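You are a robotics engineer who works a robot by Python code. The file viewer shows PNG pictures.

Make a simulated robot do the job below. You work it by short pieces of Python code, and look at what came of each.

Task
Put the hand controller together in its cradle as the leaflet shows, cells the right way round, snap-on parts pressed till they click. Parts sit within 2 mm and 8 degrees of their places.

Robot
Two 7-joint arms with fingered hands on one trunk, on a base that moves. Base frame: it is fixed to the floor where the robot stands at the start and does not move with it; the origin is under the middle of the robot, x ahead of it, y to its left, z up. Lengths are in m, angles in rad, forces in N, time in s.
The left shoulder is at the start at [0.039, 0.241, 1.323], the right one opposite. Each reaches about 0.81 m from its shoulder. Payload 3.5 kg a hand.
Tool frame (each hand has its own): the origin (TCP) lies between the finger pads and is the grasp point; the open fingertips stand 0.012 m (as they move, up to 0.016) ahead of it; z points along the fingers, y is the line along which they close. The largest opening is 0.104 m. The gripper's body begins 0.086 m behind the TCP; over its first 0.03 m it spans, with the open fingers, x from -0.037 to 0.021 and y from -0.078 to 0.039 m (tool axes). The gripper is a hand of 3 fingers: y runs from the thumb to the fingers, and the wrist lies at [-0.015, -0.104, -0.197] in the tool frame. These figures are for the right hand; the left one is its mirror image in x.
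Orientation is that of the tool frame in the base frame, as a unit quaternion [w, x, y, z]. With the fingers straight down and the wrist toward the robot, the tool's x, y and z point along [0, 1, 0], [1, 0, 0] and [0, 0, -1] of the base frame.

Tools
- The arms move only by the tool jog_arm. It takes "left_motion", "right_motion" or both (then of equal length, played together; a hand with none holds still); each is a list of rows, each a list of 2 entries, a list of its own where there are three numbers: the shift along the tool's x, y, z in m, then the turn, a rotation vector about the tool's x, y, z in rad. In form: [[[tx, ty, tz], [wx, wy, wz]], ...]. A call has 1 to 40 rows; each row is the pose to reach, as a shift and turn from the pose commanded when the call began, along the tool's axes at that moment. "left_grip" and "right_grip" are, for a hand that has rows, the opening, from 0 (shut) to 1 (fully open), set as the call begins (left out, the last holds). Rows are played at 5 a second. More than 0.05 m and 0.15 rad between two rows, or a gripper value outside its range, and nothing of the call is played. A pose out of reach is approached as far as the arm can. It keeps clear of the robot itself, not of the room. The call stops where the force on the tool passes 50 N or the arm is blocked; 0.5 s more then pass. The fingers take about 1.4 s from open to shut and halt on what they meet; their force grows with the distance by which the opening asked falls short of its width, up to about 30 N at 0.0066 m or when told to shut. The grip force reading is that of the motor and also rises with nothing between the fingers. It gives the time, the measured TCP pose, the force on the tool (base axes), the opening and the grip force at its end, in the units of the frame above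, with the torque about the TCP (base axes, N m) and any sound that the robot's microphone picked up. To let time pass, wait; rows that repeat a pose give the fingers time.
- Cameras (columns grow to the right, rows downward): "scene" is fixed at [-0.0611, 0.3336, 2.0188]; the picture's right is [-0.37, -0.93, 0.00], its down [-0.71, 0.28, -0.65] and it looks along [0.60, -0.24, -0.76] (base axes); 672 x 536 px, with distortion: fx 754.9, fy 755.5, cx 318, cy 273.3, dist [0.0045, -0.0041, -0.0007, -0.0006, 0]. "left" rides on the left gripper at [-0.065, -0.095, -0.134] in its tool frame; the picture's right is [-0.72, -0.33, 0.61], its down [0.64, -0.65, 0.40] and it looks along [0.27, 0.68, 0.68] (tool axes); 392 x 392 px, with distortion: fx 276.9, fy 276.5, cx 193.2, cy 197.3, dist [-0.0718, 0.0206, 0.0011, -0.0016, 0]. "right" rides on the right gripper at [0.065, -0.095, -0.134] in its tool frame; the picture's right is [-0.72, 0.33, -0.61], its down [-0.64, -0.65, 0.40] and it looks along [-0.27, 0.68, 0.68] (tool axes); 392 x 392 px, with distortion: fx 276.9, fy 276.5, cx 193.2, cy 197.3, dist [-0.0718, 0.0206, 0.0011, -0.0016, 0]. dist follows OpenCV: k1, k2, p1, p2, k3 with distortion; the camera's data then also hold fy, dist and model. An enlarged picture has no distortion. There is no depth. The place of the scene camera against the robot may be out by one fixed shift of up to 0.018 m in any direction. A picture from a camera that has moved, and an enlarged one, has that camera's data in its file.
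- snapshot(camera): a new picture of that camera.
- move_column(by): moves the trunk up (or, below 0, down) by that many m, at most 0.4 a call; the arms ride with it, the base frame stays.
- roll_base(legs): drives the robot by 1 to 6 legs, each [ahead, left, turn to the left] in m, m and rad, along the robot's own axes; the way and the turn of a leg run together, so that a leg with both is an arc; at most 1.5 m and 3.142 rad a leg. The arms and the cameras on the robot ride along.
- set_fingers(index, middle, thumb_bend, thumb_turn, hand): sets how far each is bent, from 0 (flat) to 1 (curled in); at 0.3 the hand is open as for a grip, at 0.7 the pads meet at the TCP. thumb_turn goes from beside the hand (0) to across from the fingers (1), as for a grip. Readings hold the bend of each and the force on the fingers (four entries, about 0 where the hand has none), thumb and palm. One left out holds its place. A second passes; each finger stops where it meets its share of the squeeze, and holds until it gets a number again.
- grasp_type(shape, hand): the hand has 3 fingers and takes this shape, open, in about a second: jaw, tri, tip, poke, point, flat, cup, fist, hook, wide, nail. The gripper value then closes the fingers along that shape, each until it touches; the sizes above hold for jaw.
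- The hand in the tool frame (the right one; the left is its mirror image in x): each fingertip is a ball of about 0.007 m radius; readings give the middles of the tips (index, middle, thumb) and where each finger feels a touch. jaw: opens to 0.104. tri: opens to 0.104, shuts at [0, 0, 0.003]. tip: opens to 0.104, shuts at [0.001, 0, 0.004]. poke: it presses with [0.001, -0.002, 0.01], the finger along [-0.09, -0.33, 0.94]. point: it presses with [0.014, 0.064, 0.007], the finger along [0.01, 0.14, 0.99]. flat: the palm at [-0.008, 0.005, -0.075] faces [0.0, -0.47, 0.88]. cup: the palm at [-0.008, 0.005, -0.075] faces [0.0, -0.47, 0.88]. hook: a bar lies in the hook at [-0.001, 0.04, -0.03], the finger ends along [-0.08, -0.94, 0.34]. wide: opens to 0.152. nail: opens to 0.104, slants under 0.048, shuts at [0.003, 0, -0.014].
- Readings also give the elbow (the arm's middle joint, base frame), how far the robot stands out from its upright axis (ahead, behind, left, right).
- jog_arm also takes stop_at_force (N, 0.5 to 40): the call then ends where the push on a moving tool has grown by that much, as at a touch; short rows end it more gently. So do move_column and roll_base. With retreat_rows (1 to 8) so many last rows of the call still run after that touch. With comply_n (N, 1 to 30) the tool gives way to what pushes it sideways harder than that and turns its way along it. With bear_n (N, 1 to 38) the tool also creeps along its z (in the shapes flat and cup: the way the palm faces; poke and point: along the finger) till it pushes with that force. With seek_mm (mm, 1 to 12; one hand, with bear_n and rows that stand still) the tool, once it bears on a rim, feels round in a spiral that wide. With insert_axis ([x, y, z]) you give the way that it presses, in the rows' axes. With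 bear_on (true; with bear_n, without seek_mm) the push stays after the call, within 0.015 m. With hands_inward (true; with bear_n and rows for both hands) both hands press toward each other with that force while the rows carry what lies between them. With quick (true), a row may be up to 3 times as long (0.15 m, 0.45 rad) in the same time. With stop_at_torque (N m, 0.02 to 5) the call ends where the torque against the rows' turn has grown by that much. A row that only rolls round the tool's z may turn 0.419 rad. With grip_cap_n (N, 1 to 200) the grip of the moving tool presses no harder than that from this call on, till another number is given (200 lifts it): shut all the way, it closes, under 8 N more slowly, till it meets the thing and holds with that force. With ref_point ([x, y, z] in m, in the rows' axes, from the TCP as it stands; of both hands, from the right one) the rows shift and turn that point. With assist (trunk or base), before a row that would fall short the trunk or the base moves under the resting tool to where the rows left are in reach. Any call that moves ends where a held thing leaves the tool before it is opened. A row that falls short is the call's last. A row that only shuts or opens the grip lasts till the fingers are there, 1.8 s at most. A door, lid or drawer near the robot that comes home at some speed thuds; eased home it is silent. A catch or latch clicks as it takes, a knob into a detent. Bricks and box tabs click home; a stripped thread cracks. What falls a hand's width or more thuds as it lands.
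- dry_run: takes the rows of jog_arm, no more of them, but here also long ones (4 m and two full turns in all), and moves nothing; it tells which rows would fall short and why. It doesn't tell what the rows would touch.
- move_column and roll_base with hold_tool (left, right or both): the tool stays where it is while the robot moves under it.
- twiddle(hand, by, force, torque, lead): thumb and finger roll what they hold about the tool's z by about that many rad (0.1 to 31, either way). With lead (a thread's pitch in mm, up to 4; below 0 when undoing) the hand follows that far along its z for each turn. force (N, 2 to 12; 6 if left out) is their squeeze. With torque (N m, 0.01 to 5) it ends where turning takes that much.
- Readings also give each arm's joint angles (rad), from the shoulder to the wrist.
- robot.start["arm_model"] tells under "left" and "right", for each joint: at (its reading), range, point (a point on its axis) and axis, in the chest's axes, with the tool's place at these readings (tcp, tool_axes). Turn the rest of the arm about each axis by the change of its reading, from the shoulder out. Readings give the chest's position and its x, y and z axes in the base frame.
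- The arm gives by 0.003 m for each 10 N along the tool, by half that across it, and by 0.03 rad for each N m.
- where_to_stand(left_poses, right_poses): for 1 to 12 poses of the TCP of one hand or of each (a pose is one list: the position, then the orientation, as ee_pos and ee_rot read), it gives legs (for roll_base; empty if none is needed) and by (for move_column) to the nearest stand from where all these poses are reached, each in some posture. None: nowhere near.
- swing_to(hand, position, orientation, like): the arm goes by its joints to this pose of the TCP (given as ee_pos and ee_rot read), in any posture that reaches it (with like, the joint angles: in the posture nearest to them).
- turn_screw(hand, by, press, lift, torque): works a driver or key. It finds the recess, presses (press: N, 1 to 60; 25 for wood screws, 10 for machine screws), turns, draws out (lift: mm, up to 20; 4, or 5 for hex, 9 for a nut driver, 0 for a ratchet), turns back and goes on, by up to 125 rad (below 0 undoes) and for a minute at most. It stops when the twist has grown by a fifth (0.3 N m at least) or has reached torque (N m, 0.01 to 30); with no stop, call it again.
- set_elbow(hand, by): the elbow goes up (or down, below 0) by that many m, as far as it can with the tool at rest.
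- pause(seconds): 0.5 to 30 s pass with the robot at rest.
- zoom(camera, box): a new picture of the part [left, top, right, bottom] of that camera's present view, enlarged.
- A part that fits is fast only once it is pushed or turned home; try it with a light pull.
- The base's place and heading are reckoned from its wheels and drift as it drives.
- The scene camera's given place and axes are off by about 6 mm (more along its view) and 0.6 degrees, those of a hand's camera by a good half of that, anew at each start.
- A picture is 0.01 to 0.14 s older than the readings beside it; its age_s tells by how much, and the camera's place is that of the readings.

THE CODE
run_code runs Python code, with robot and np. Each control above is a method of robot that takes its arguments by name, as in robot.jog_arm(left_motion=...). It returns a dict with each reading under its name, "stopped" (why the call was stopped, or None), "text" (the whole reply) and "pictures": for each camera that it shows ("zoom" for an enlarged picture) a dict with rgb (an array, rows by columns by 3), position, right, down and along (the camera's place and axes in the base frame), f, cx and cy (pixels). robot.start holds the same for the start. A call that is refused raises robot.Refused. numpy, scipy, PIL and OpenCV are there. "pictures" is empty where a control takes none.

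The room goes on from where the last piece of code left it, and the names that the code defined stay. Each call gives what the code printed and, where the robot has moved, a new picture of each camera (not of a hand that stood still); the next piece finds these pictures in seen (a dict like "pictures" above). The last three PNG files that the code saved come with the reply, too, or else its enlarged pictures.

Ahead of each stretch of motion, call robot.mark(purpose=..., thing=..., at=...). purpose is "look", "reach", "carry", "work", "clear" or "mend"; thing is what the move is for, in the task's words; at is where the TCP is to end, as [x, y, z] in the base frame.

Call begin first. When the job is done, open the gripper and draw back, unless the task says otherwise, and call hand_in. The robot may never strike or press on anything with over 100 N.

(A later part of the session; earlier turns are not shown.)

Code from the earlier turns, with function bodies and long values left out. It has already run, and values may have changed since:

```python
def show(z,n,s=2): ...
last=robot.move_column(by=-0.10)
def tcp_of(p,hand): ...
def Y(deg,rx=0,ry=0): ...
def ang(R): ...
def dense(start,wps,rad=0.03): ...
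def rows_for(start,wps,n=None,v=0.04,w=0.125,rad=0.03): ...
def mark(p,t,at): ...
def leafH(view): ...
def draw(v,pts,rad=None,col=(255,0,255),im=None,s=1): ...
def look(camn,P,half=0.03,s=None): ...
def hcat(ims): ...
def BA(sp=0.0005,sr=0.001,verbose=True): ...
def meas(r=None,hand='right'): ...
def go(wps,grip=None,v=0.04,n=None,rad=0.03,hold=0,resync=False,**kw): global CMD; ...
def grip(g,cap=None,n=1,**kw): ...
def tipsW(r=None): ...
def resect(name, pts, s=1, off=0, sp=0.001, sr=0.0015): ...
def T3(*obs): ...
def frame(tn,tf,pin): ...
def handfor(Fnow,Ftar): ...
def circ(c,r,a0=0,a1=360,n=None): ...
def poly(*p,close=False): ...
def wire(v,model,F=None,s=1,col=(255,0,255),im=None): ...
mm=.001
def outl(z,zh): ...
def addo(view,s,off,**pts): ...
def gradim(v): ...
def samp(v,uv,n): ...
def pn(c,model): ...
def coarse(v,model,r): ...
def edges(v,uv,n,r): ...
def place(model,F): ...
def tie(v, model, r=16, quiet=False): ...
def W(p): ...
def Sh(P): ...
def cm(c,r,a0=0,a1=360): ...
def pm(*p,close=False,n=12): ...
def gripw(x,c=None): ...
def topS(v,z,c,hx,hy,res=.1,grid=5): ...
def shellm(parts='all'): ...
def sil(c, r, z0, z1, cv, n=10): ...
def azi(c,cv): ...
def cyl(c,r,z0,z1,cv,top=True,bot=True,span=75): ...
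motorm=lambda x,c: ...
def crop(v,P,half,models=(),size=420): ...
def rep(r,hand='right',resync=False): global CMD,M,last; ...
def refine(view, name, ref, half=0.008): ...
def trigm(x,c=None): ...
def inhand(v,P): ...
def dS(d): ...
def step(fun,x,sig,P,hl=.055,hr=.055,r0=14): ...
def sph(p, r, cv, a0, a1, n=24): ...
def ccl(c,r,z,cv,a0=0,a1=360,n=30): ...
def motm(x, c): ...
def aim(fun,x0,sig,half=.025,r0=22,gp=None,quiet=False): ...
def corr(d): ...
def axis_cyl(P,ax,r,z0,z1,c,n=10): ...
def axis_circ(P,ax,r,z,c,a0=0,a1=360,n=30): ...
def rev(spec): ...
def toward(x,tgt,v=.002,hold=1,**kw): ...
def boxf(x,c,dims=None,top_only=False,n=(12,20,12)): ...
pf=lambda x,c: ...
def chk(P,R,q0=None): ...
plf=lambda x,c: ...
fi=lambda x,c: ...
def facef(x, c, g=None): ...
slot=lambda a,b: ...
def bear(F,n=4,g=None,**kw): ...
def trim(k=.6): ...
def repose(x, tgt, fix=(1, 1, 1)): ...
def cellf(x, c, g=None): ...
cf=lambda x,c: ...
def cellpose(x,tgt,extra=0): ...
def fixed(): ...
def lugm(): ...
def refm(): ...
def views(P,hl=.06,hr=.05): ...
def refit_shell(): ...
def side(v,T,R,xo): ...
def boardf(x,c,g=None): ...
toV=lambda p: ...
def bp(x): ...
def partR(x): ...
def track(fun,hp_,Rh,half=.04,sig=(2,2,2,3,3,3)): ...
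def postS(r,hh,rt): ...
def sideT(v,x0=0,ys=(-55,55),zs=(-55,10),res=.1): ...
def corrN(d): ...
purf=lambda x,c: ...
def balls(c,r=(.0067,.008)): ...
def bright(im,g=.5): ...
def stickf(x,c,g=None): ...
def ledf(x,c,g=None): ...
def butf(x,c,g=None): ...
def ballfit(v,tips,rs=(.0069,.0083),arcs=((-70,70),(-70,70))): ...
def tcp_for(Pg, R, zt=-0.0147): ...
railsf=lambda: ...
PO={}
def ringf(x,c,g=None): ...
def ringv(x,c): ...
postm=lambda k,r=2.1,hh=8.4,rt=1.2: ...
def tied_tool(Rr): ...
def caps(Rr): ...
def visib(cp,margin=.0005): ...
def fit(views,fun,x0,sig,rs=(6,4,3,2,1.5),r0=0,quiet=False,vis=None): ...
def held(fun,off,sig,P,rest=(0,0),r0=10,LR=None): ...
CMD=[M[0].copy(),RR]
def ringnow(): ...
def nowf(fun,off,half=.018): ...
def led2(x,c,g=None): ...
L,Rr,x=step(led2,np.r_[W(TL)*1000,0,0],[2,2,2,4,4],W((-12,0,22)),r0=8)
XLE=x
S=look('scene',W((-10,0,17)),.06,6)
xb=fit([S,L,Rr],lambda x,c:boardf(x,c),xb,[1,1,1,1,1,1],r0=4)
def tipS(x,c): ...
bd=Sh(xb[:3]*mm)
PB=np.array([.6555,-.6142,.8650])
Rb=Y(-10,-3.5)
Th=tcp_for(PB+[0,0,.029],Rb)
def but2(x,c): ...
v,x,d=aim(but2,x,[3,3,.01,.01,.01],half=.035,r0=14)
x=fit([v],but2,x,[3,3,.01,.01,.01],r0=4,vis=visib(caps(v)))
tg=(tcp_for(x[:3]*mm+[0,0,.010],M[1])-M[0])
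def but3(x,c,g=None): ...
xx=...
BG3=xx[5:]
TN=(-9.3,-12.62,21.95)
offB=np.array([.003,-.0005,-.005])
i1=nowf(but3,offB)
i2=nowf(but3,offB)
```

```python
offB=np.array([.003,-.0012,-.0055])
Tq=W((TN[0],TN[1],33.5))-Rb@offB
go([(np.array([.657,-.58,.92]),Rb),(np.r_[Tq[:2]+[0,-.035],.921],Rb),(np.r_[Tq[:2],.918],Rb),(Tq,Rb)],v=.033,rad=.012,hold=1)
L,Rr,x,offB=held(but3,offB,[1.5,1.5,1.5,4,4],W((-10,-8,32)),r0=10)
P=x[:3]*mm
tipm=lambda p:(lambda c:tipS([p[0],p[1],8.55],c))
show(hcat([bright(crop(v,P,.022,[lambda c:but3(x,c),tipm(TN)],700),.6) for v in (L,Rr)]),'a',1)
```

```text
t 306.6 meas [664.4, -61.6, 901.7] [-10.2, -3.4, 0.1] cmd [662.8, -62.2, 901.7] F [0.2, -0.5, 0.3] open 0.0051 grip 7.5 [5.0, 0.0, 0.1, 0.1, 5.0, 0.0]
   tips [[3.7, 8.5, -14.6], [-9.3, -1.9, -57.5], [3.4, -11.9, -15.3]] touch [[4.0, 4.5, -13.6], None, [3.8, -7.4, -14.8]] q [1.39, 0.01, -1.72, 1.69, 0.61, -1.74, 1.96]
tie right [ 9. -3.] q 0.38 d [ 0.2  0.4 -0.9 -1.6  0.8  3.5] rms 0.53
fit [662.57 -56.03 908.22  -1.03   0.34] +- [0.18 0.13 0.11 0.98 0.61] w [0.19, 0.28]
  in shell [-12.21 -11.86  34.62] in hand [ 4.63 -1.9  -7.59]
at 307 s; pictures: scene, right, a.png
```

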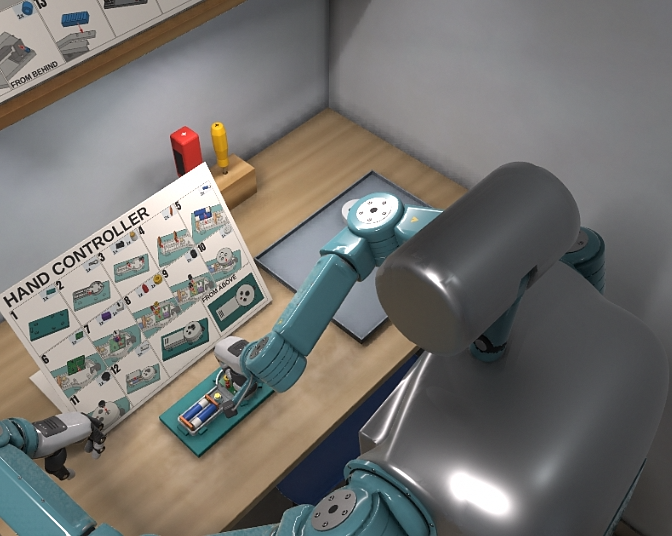

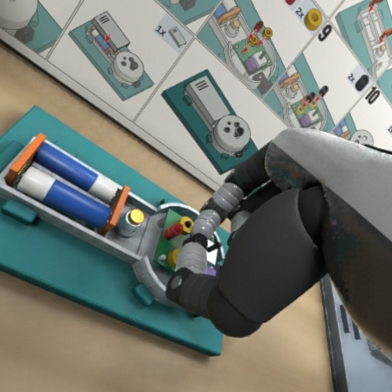

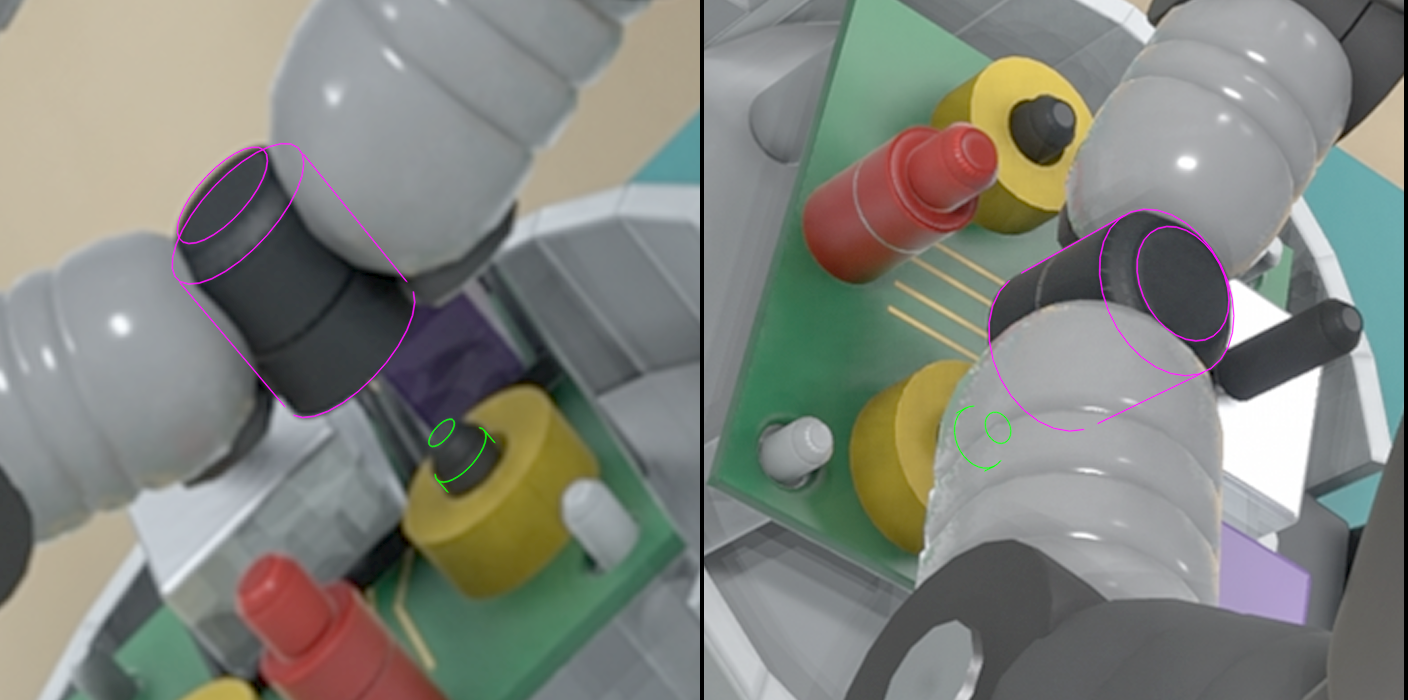

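```python
d=W((TN[0],TN[1]+.3,26.3))-x[:3]*mm
go([(CMD[0]+[d[0],d[1],-.002],CMD[1]),(CMD[0]+d,CMD[1])],v=.003,rad=.0015,hold=1)
L,Rr,x,offB=held(but3,offB,[1.5,1.5,1.5,3,3],W((-10,-8,28)),rest=x[3:],r0=6)
P=x[:3]*mm
show(hcat([bright(crop(v,P+[0,0,.003],.02,[lambda c:but3(x,c),tipm(TN)],700),.6) for v in (L,Rr)]),'a',1)
```

```text
t 308.1 meas [664.4, -64.3, 893.2] [-10.3, -3.3, 0.0] cmd [662.4, -65.1, 893.4] F [-0.5, -0.4, -1.3] open 0.0052 grip 7.5 [5.2, 0.0, 0.0, 0.0, 5.2, 0.0]
   tips [[3.7, 8.5, -14.6], [-9.3, -1.9, -57.5], [3.2, -12.1, -15.3]] touch [[4.7, 3.7, -13.7], None, [3.2, -6.7, -15.1]] q [1.38, 0.02, -1.73, 1.69, 0.6, -1.73, 1.97]
tie right [ 2. -1.] q 0.39 d [ 0.4 -1.3 -0.5 -1.3 -0.2  2.4] rms 0.52
fit [663.18 -59.62 899.97   0.08   0.78] +- [0.18 0.14 0.12 1.02 0.63] w [0.19, 0.27]
  in shell [ -8.61 -11.28  26.37] in hand [ 4.31 -1.86 -7.5 ]
at 308 s; pictures: scene, right, a.png
```

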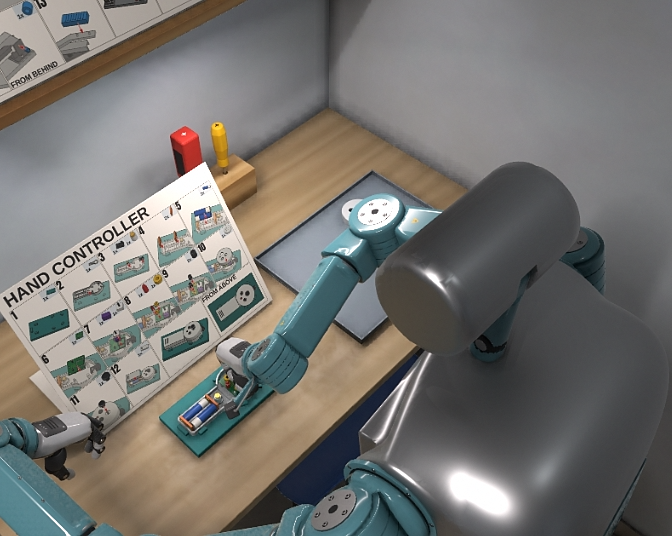

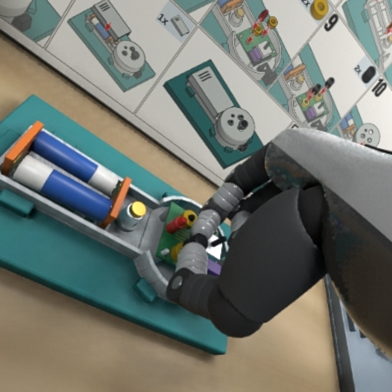

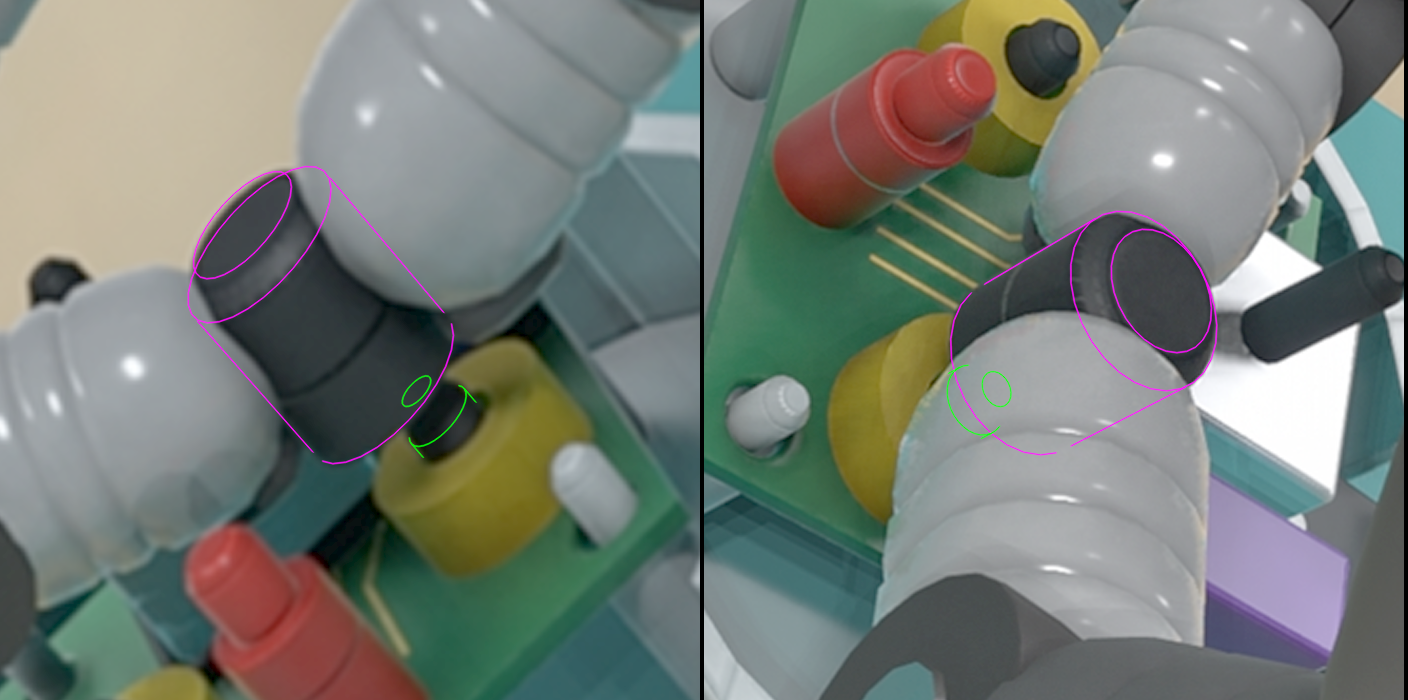

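```python
x=toward(x,(TN[0],TN[1],25.6),v=.0012,hold=0)
L,Rr,x,offB=held(but3,offB,[1.5,1.5,1.5,3,3],W((-10,-8,28)),rest=x[3:],r0=6)
P=x[:3]*mm
show(hcat([bright(crop(v,P+[0,0,.003],.02,[lambda c:but3(x,c),tipm(TN)],600),.6) for v in (L,Rr)]),'a',1)
```

```text
t 309.3 meas [662.7, -64.0, 891.8] [-10.2, -3.4, 0.1] cmd [661.0, -64.4, 892.6] F [-0.2, -0.1, 0.6] open 0.0052 grip 7.0 [5.2, 0.0, 0.0, 0.0, 5.2, 0.0]
   tips [[3.7, 8.5, -14.6], [-9.3, -1.9, -57.5], [3.2, -12.1, -15.3]] touch [[4.4, 3.5, -14.1], None, [2.5, -7.0, -15.4]] q [1.37, 0.02, -1.73, 1.69, 0.59, -1.74, 1.97]
tie right [5. 0.] q 0.38 d [ 0.5  0.6  0.3 -1.3 -0.1  3.3] rms 0.50
fit [661.23 -58.93 898.93   0.04   0.29] +- [0.18 0.13 0.11 1.01 0.62] w [0.21, 0.28]
  in shell [ -9.31 -13.22  25.33] in hand [ 4.35 -1.84 -7.49]
at 309 s; pictures: scene, a.png
```

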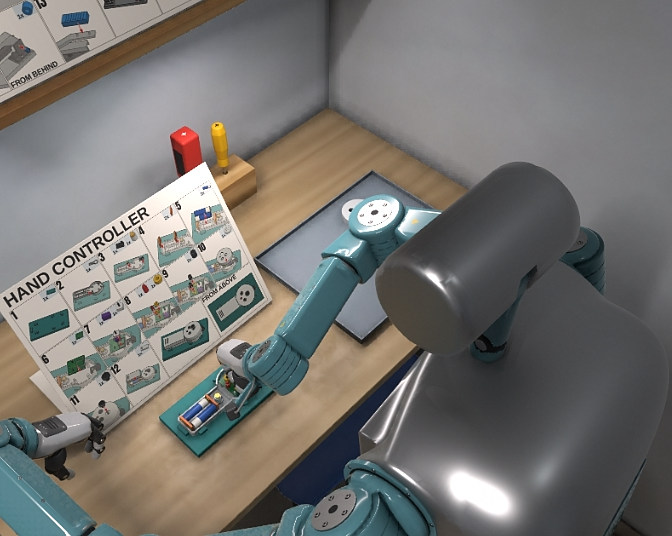

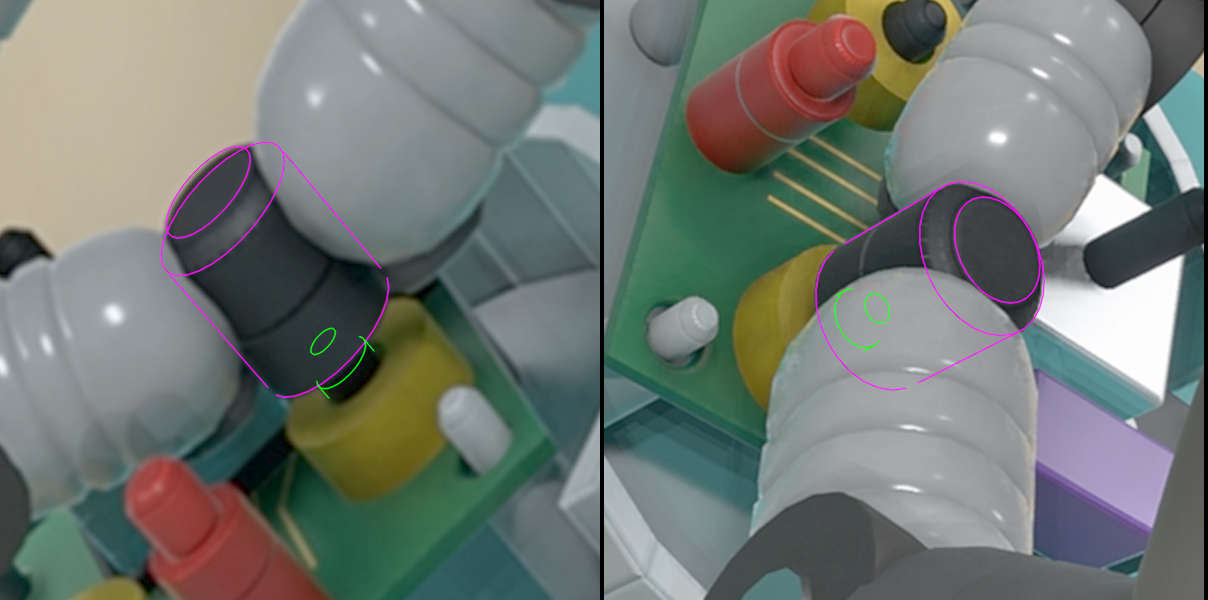

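```python
go([(CMD[0]+[.0005,0,-.0022],CMD[1])],v=.0012,hold=0)
bear(2.5,3)
L,Rr,x,offB=held(but3,offB,[1.5,1.5,1.5,3,3],W((-10,-8,28)),rest=x[3:],r0=6)
P=x[:3]*mm
show(hcat([bright(crop(v,P+[0,0,.003],.02,[lambda c:but3(x,c)],700),.6) for v in (L,Rr)]),'a',1)
```

```text
t 310.2 meas [663.0, -64.6, 890.4] [-10.3, -3.4, 0.1] cmd [661.5, -64.4, 890.4] F [0.6, 0.7, -0.8] open 0.0052 grip 7.3 [5.3, 0.1, 0.0, 0.0, 5.2, 0.0]
   tips [[3.7, 8.5, -14.6], [-9.3, -1.9, -57.5], [3.2, -12.1, -15.3]] touch [[3.9, 3.7, -13.4], None, [3.3, -6.9, -15.0]] q [1.37, 0.02, -1.74, 1.69, 0.59, -1.73, 1.97]
t 311.2 meas [663.2, -63.4, 888.4] [-10.3, -3.4, 0.2] cmd [661.5, -64.4, 890.4] F [0.0, -0.2, 0.7] open 0.0052 grip 7.4 [5.7, 0.0, 0.0, 0.0, 5.7, 0.1]
   tips [[3.7, 8.5, -14.6], [-9.3, -1.9, -57.5], [3.2, -12.1, -15.3]] touch [[4.8, 4.1, -13.2], None, [3.0, -6.0, -14.4]] q [1.36, 0.02, -1.74, 1.68, 0.59, -1.73, 1.97]
tie right [4. 0.] q 0.39 d [ 1.   0.2 -0.2 -1.8  0.   2.8] rms 0.56
fit [662.32 -58.59 895.52  -0.97   0.64] +- [0.19 0.13 0.1  0.94 0.56] w [0.25, 0.33]
  in shell [ -9.65 -12.12  21.92] in hand [ 4.25 -1.49 -7.8 ]
at 311 s; pictures: scene, right, a.png
```

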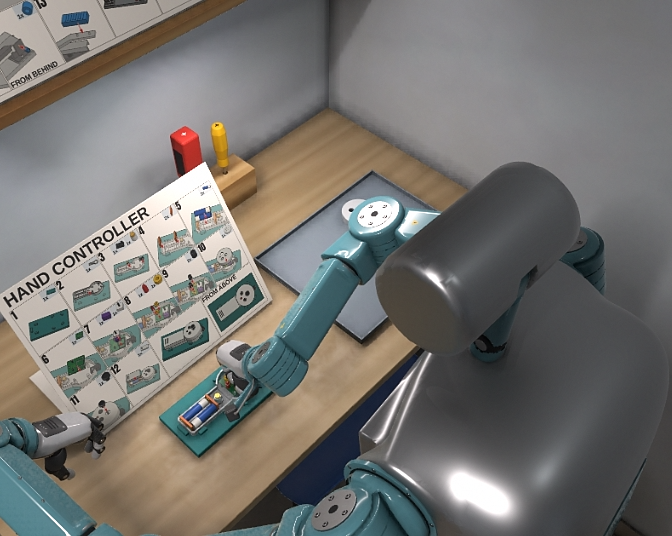

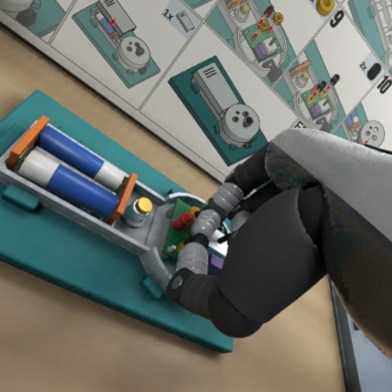

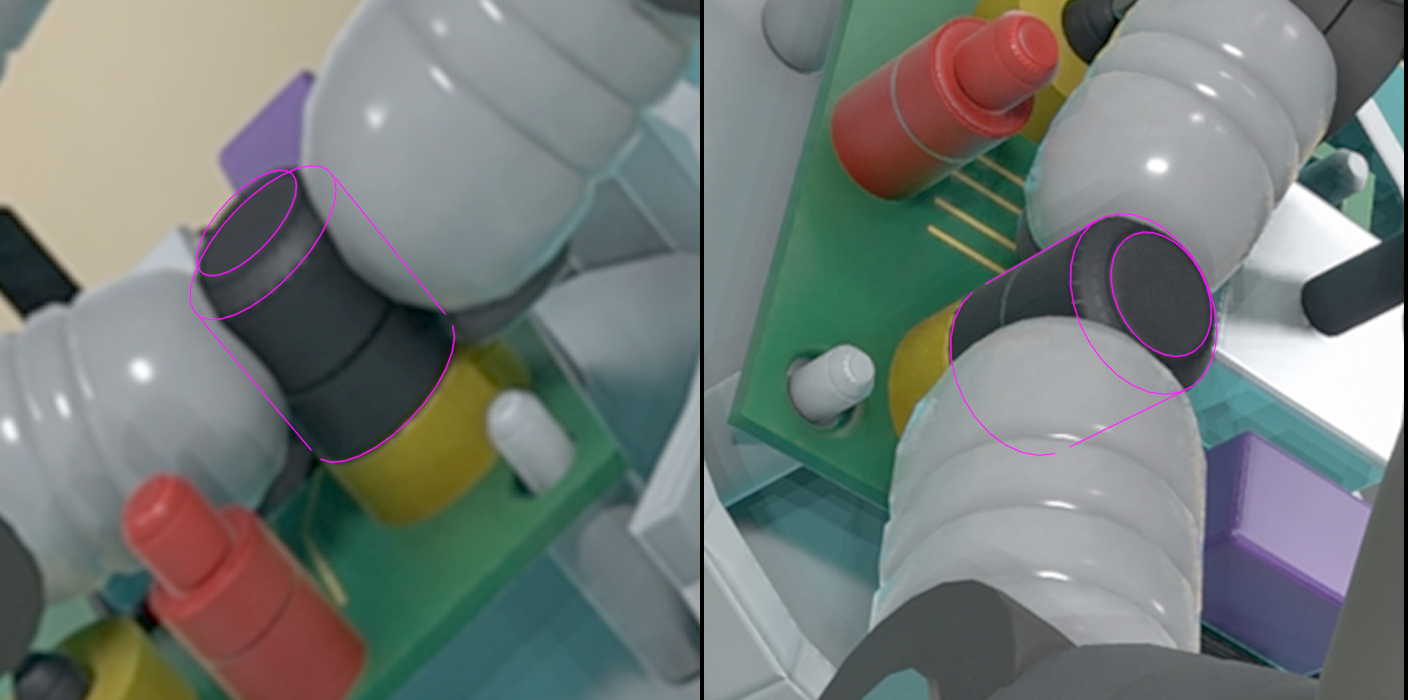

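```python
mark('clear','black button',M[0]+[0,-.02,.04])
CMD[0]=M[0].copy()
go([(CMD[0]+[0,0,.0005],CMD[1])],grip=.135,n=1,hold=1)
go([(CMD[0]+[0,0,.024],CMD[1]),(CMD[0]+[0,-.025,.042],Y(-3,-3.5))],v=.012,rad=.006)
L,Rr,x=step(but3,np.r_[W(TN)*1000,0,0],[2,2,2,4,4],W((-12,0,22)),r0=8);XBN=x
XLE=fit([L,Rr],led2,XLE,[1,1,1,3,3],r0=4);print(Sh(XLE[:3]*mm))
S=look('scene',W((-10,0,17)),.06,6);S['d']=np.zeros(6);tie(S,refm(),6)
xb=fit([S,L,Rr],lambda x,c:boardf(x,c),xb,[1,1,1,1,1,1],r0=4);print(Sh(xb[:3]*mm));EXTRA=[np.array(l) for l in boardf(xb,None)][:4]
PO['F']=fit([S,L,Rr],tipS,PO['F'],[.5,.5,.3],rs=(3,2,1.5))
P=W((-12,0,24))
show(hcat([bright(crop(v,P,.026,[lambda c:but3(x,c),tipm(PO['F'])],620),.8) for v in (L,Rr,S)]),'a',1)
```

```text
t 312.7 meas [662.4, -62.9, 886.8] [-10.2, -3.4, 0.1] cmd [663.2, -63.4, 888.9] F [-0.5, -0.8, 0.4] open 0.0144 grip 0.1 [0.0, 0.0, 0.0, 0.1, 0.0, 0.0]
   tips [[3.5, 14.4, -12.5], [-9.1, -4.2, -49.2], [2.8, -15.7, -14.2]] touch [] q [1.36, 0.01, -1.74, 1.68, 0.58, -1.73, 1.97]
t 314.6 meas [662.1, -88.3, 928.8] [-3.1, -3.5, 0.3] cmd [663.2, -88.4, 930.9] F [0.5, 0.1, 0.6] open 0.0134 grip 0.0 [0.1, 0.0, 0.0, 0.1, 0.1, 0.0]
   tips [[3.5, 14.4, -12.5], [-9.7, -3.9, -46.4], [2.1, -15.1, -14.9]] touch [] q [1.44, 0.15, -1.69, 1.88, 0.62, -1.72, 1.87]
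tie right [1. 4.] q 0.54 d [ 2.5 -0.4 -1.  -2.2  0.4  3.6] rms 0.60
fit [661.56 -58.38 895.53  -0.6    0.01] +- [0.09 0.07 0.07 0.5  0.42] w [0.52, 0.68]
  in shell [ -9.87 -12.89  21.93]
fit [674.45 -48.49 890.51   0.68  -0.25] +- [0.08 0.08 0.06 0.44 0.41] w [0.42, 0.43]
[-19.6514   0.0834  16.9064]
tie scene [1. 1.] q 0.76 d [-0.7  0.5  1.5 -0.3 -0.   0.5] rms 0.66
fit [674.21 -65.61 890.3    0.24  -0.04  -0.22] +- [0.03 0.03 0.04 0.07 0.11 0.11] w [0.38, 0.54, 0.4]
[-2.5315 -0.3011 16.7041]
fit [-9.38 12.88  8.39] +- [0.07 0.09 0.11] w [0.41, 0.3, 0.42]
at 315 s; pictures: scene, right, a.png
```

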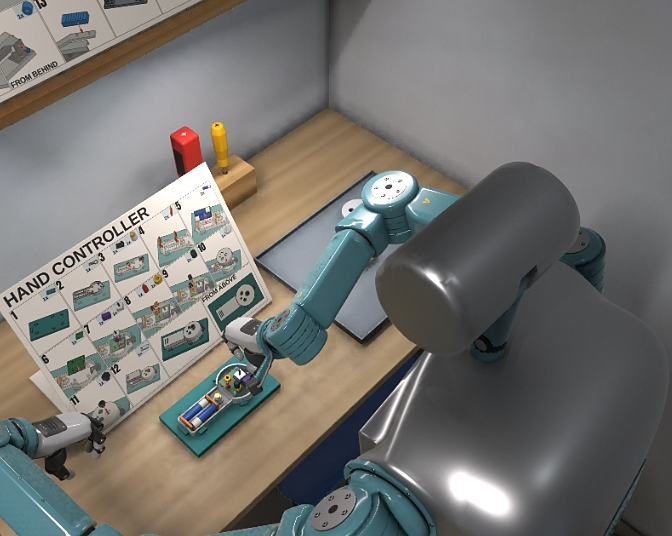

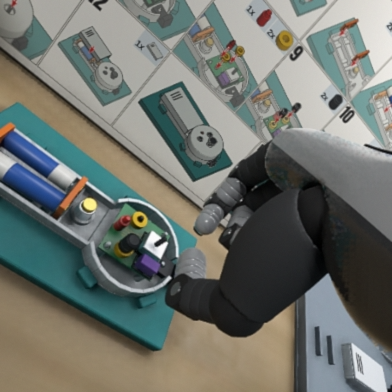

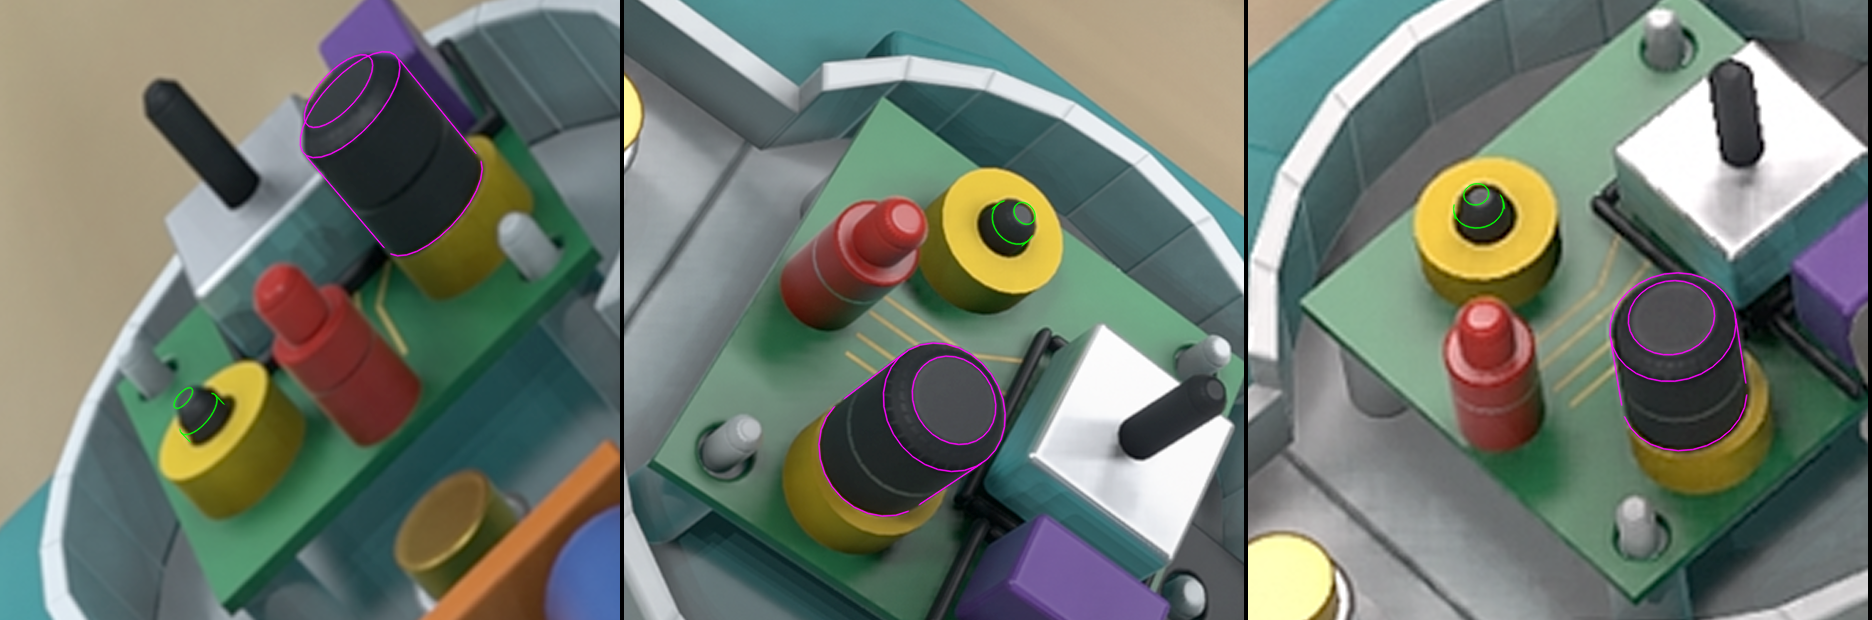

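```python
PB=np.array([.6152,-.4085,.8650]);Rb=Y(72,-3.5)
Th=tcp_for(PB+[0,0,.029],Rb)
trim(.6)
wps=[(np.array([.62,-.385,.92]),Y(68,-3.5)),(Th+[0,0,.016],Rb),(Th,Rb)]
t=robot.dry_run(right_motion=rows_for(CMD,wps+[(Th-[0,0,.02],Rb)],v=.035,rad=.02))['text'];print(t[:300])
if 'every row is in reach' in t:
    mark('reach','black button',tcp_for(PB+[0,0,.010],Rb))
    go(wps,grip=.185,v=.035,rad=.02,hold=1)
    v,x,d=aim(but3,[*(PB*1000),0,0],[3,3,.01,.01,.01],half=.035);print(d*1000)
    x=fit([v],but3,x,[3,3,.01,.01,.01],r0=10,vis=visib(caps(v)))
    tg=(tcp_for(x[:3]*mm+[0,0,.0096],M[1])-M[0]);print('to go',tg*1000)
    show(bright(crop(v,x[:3]*mm+[0,0,.008],.025,[lambda c:but3(x,c)],700),.7),'a',1)
```

```text
every row is in reach
right fingertips at the last pose, as now bent (base frame): [[0.728, -0.103, 0.874], [0.742, -0.121, 0.907], [0.732, -0.132, 0.873]]
t 317.9 meas [617.3, -407.9, 880.2] [72.0, -3.6, 0.1] cmd [618.5, -408.7, 879.3] F [-0.2, -0.0, -0.1] open 0.0183 grip 0.0 [0.1, 0.0, 0.1, 0.0, 0.0, 0.0]
   tips [[1.9, 17.2, -13.5], [-9.7, -3.9, -46.4], [2.8, -17.5, -14.7]] touch [] q [1.73, 1.41, -2.15, 2.01, 2.0, -0.54, -1.0]
fit [ 613.99 -408.52  865.      0.      0.  ] +- [0.04 0.04 0.01 0.01 0.01] w [0.43]
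[ -3.3387  -0.6166 -15.1915]
fit [ 613.98 -408.51  865.     -0.      0.  ] +- [0.05 0.05 0.01 0.01 0.01] w [0.36]
to go [ -0.0691  -0.8238 -20.2729]
at 318 s; pictures: scene, right, a.png
```

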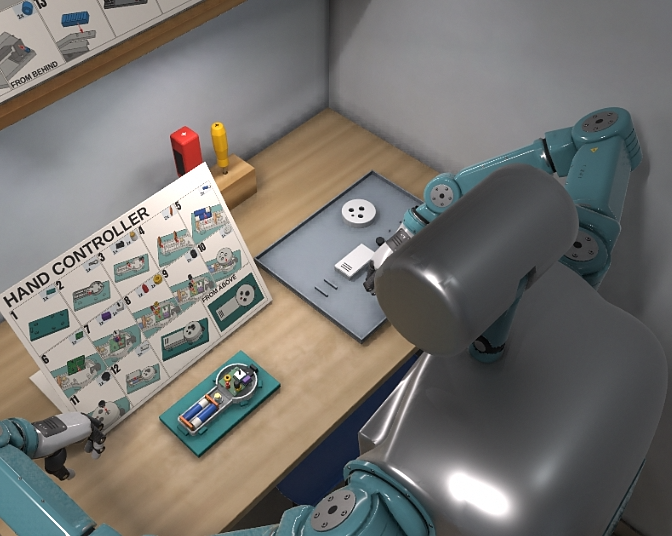

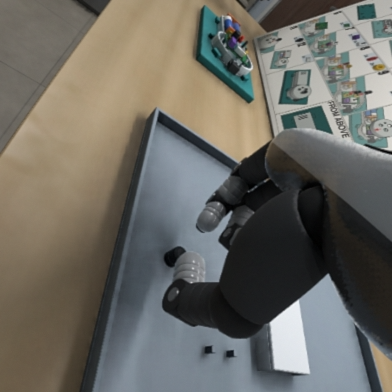

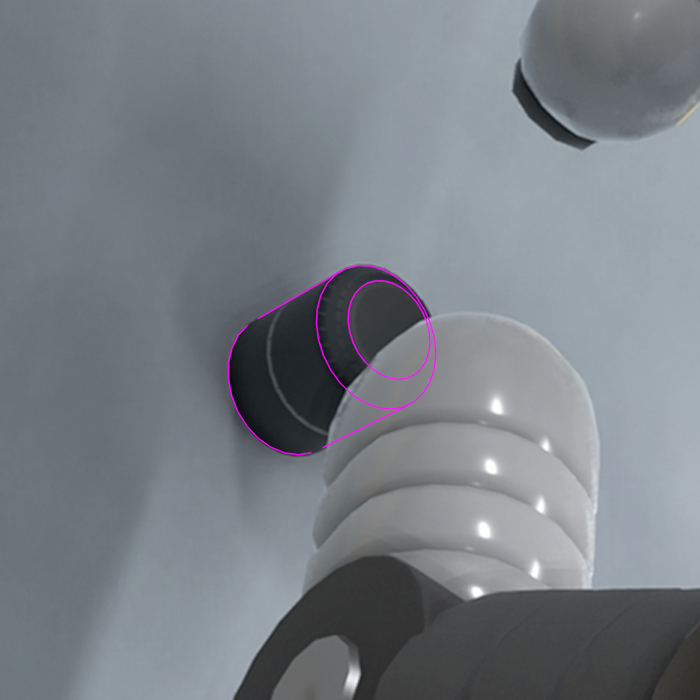

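```python
trim(.7)
go([(CMD[0]+tg*[1,1,1],Rb)],v=.007,hold=0)
v,x,d=aim(but3,x,[3,3,.01,.01,.01],half=.035,r0=14)
x=fit([v],but3,x,[3,3,.01,.01,.01],r0=4,vis=visib(caps(v)))
tg=(tcp_for(x[:3]*mm+[0,0,.0096],M[1])-M[0]);print('to go',tg*1000,M[1].T@tg*1000)
show(bright(crop(v,x[:3]*mm+[0,0,.008],.022,[lambda c:but3(x,c)],600),.7),'a',1)
```

```text
t 319.0 meas [617.0, -408.7, 860.3] [72.0, -3.6, 0.0] cmd [617.6, -409.0, 859.7] F [-0.3, -0.2, 0.6] open 0.0183 grip 0.1 [0.1, 0.1, 0.0, 0.0, 0.0, 0.1]
   tips [[1.9, 17.2, -13.5], [-9.7, -3.9, -46.4], [2.8, -17.5, -14.7]] touch [] q [1.66, 1.38, -2.16, 1.97, 2.04, -0.49, -1.06]
fit [ 613.29 -408.62  865.     -0.      0.  ] +- [0.05 0.05 0.01 0.01 0.01] w [0.37]
fit [ 613.26 -408.65  865.      0.     -0.  ] +- [0.05 0.05 0.01 0.01 0.01] w [0.36]
to go [-0.4494 -0.12   -0.3912] [ 0.3904 -0.2765  0.3749]
at 319 s; pictures: scene, right, a.png
```

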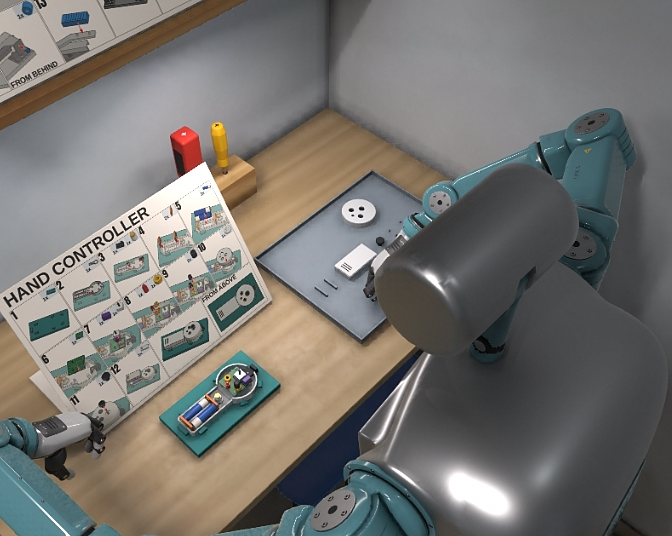

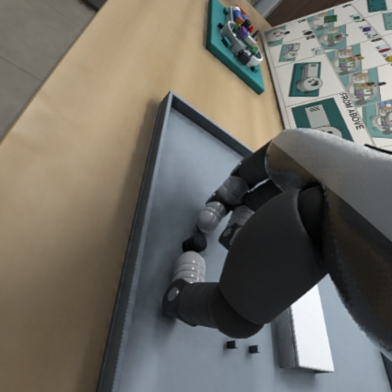

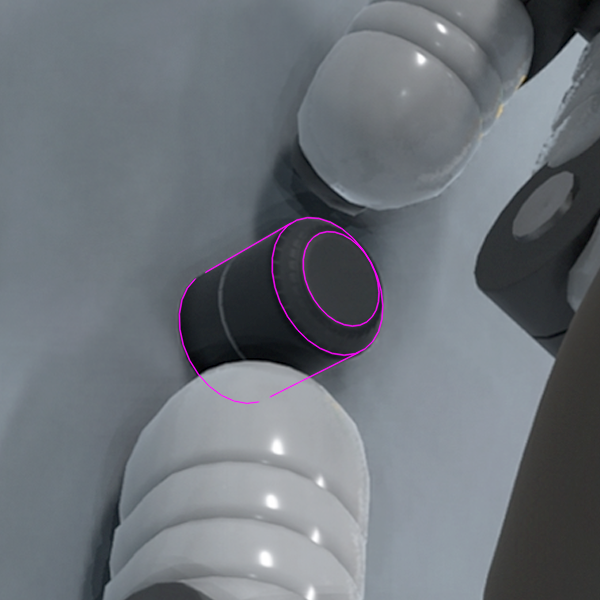

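```python
go([(CMD[0]+[-.0004,0,-.0007],Rb)],grip=0,n=2,hold=3,grip_cap_n=7)
TF=(-9.45,12.8,21.95);RF=Y(97,-3.5)
mark('carry','black button',tcp_for(W(TF)+[0,0,.010],RF))
offB=np.array([.004,-.0015,-.007])
if last['right_opening']>.003 and min(last['right_finger forces'][0],last['right_finger forces'][4])>2:
    Tq=W((TF[0],TF[1],38))-RF@offB
    wps=[(CMD[0]+[0,0,.025],Rb),(np.array([.625,-.37,.922]),Y(75,-3.5)),(np.r_[Tq[:2]+[0,-.035],.922],RF),(np.r_[Tq[:2],.92],RF),(Tq,RF)]
    t=robot.dry_run(right_motion=rows_for(CMD,wps+[(Tq-[0,0,.017],RF)],v=.028,rad=.012))['text'];print(t[:200])
    if 'every row is in reach' in t:
        go([wps[0]],v=.008,rad=.002)
        go(wps[1:],v=.028,rad=.012,hold=1)
        L,Rr,x,offB=held(but3,offB,[1.5,1.5,1.5,4,4],W((-10,8,32)),r0=10)
        S=look('scene',W((-20,0,20)),.06,6);S['d']=np.zeros(6);tie(S,refm(),6)
        P=x[:3]*mm
        show(hcat([bright(crop(v,P,.024,[lambda c:but3(x,c),tipm(TF)],620),.6) for v in (L,Rr,S)]),'a',1)
```

```text
t 321.0 meas [617.3, -409.0, 859.9] [72.0, -3.5, -0.0] cmd [617.2, -409.0, 859.0] F [0.0, 0.3, -0.1] open 0.0051 grip 6.8 [6.2, 0.0, 0.1, 0.0, 6.3, 0.0]
   tips [[4.2, 8.3, -14.4], [-8.6, -3.0, -57.1], [2.0, -12.7, -14.8]] touch [[2.8, 3.5, -14.1], None, [3.6, -6.8, -15.5]] q [1.66, 1.38, -2.16, 1.97, 2.04, -0.49, -1.07]
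every row is in reach
right fingertips at the last pose, as now bent (base frame): [[0.647, 0.239, 0.902], [0.664, 0.234, 0.944], [0.66, 0.222, 0.902]]
t 322.5 meas [616.9, -410.6, 883.8] [71.9, -3.5, -0.0] cmd [617.2, -409.0, 884.0] F [-0.8, -1.4, 0.2] open 0.0051 grip 6.8 [6.3, 0.0, 0.1, 0.0, 6.3, 0.0]
   tips [[4.2, 8.3, -14.4], [-7.9, -3.3, -57.6], [2.0, -12.7, -14.8]] touch [[3.1, 2.6, -14.4], None, [2.8, -7.1, -15.0]] q [1.71, 1.43, -2.13, 2.01, 1.99, -0.56, -1.0]
t 326.1 meas [692.6, -55.9, 902.3] [96.8, -3.4, 0.0] cmd [691.0, -56.2, 904.7] F [-0.1, 0.4, -0.4] open 0.0048 grip 7.0 [5.5, 0.0, 0.1, 0.0, 5.5, 0.0]
   tips [[4.2, 8.3, -14.4], [-8.2, -2.1, -59.3], [3.5, -12.7, -15.3]] touch [[2.6, 2.8, -14.5], None, [3.0, -7.1, -15.3]] q [1.58, 0.26, -1.85, 1.35, 2.04, -0.67, -0.8]
tie right [-10.  -4.] q 0.43 d [ 1.8 -0.2  1.6 -0.8 -1.1 -1.3] rms 0.78
fit [689.8  -59.54 910.93  -0.34  -1.76] +- [0.19 0.49 0.43 0.55 1.18] w [0.01, 0.3]
  in shell [-8.47 15.34 37.33] in hand [ 4.75 -2.95 -8.23]
tie scene [1. 1.] q 0.81 d [ 0.5 -0.  -0.4 -0.3  0.   0.6] rms 0.67
at 326 s; pictures: scene, right, a.png
```

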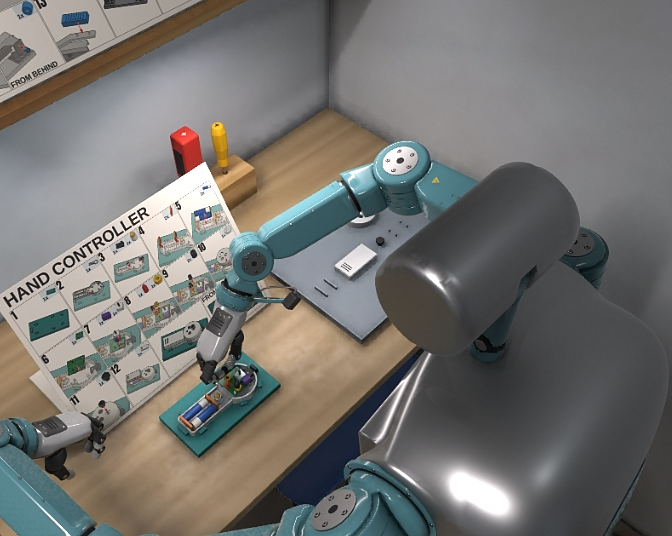

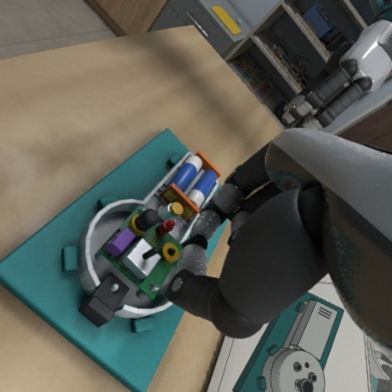

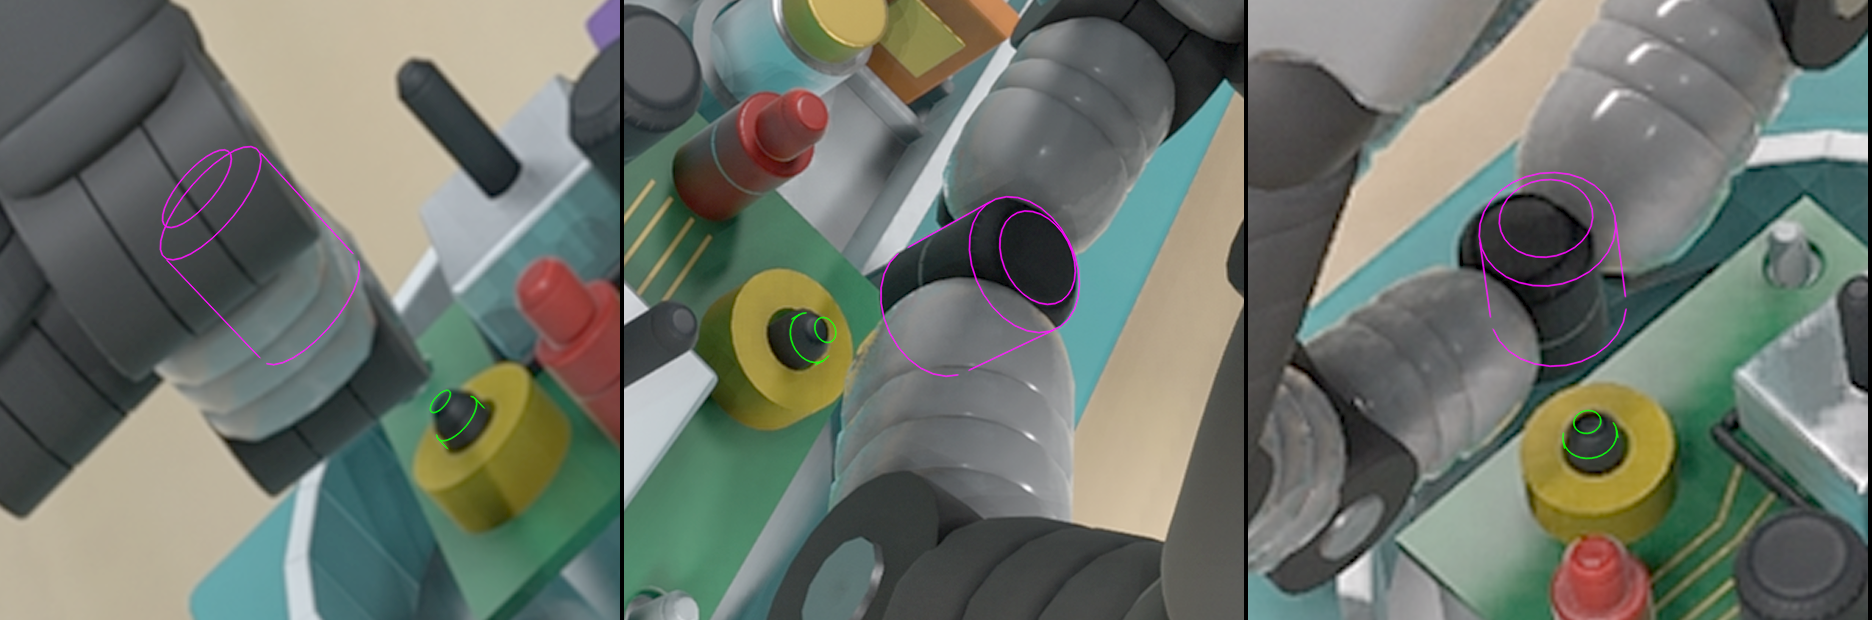

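```python
def viewsS(P,half=.06):
    S=look('scene',P,half,6);S['d']=np.zeros(6);tie(S,refm(),6)
    Rr=look('right',P,.055,5);T,R=tcp_of(Rr,'right');Rr['d']=np.r_[M[0]-T,0,0,0];tie(Rr,refm(),16)
    return S,Rr
S,Rr,x,offB=held(but3,np.array([.0038,-.0015,-.007]),[1.5,1.5,1.5,3,3],None,r0=10,LR=(S,Rr))
pf_=fit([S,Rr],tipS,PO['F'],[.5,.5,.3],rs=(3,2,1.5))
P=x[:3]*mm
show(hcat([bright(crop(v,P,.02,[lambda c:but3(x,c),tipm(pf_)],700),.6) for v in (Rr,S)]),'a',1)
```

```text
fit [690.41 -58.01 909.26   0.53  -0.12] +- [0.13 0.3  0.24 0.61 1.35] w [0.13, 0.27]
  in shell [-10.    15.97  35.66] in hand [ 3.96 -1.59 -6.48]
fit [-9.41 12.67  8.43] +- [0.11 0.11 0.22] w [0.19, 0.08]
at 326 s; pictures: a.png
```

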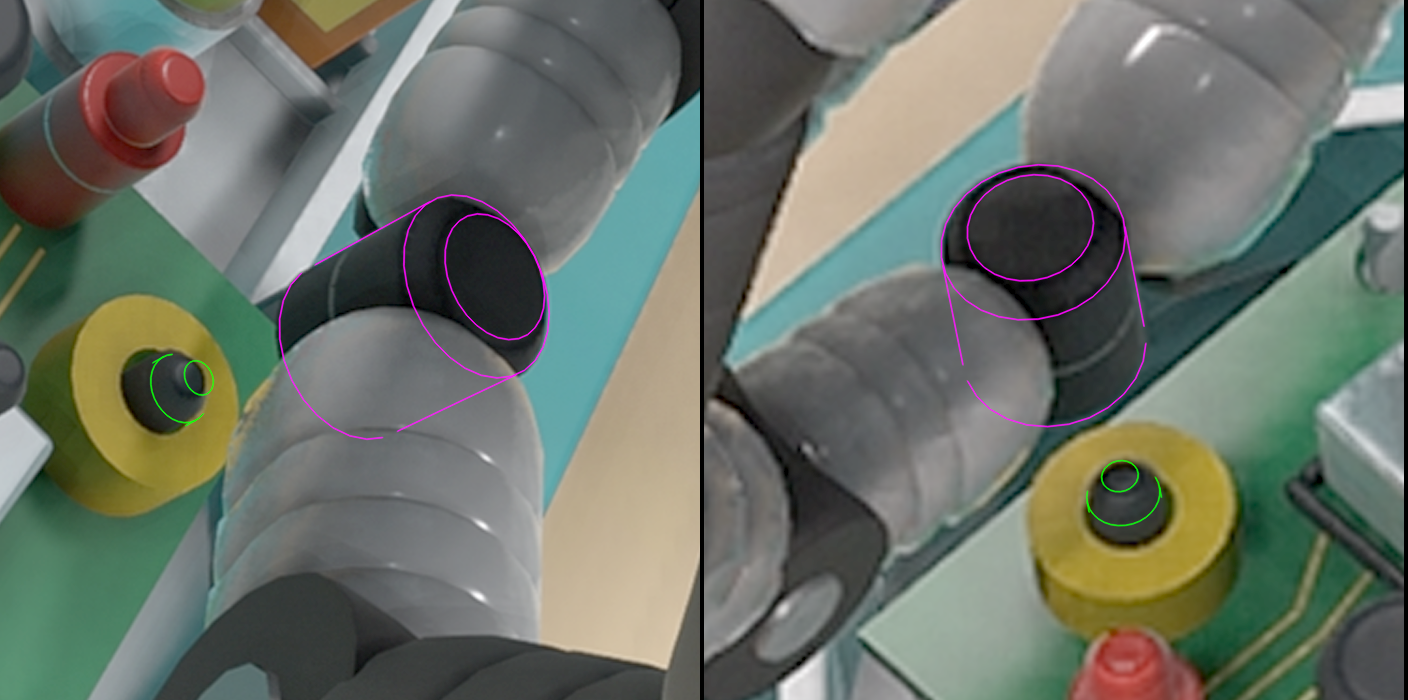

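```python
d=W((TF[0],TF[1]+.3,26.3))-x[:3]*mm
go([(CMD[0]+[d[0],d[1],-.004],CMD[1]),(CMD[0]+d,CMD[1])],v=.003,rad=.002,hold=1)
S,Rr,x,offB=held(but3,offB,[1.5,1.5,1,3,3],None,r0=6,LR=viewsS(W((-15,5,22))),rest=x[3:])
P=x[:3]*mm
show(hcat([bright(crop(v,P+[0,0,.002],.02,[lambda c:but3(x,c),tipm(TF)],700),.6) for v in (Rr,S)]),'a',1)
```

```text
t 327.6 meas [689.6, -58.5, 895.2] [96.8, -3.5, 0.0] cmd [688.1, -56.8, 895.3] F [-0.1, -1.4, 0.0] open 0.0048 grip 7.3 [5.4, 0.1, 0.0, 0.1, 5.6, 0.1]
   tips [[4.2, 8.3, -14.4], [-8.2, -2.1, -59.3], [3.5, -12.7, -15.3]] touch [[3.5, 2.2, -14.5], None, [2.7, -7.0, -14.1]] q [1.56, 0.27, -1.86, 1.36, 2.03, -0.65, -0.8]
tie scene [1. 1.] q 0.75 d [ 0.5  0.  -0.3 -0.3  0.   0.5] rms 0.69
tie right [-8. -4.] q 0.36 d [ 1.8  0.1  0.7 -0.5 -1.2  0.8] rms 0.79
fit [687.04 -60.22 901.57   0.58  -1.44] +- [0.1  0.2  0.15 0.54 1.05] w [0.19, 0.25]
  in shell [-7.82 12.58 27.97] in hand [ 3.89 -1.25 -6.2 ]
at 328 s; pictures: scene, right, a.png
```

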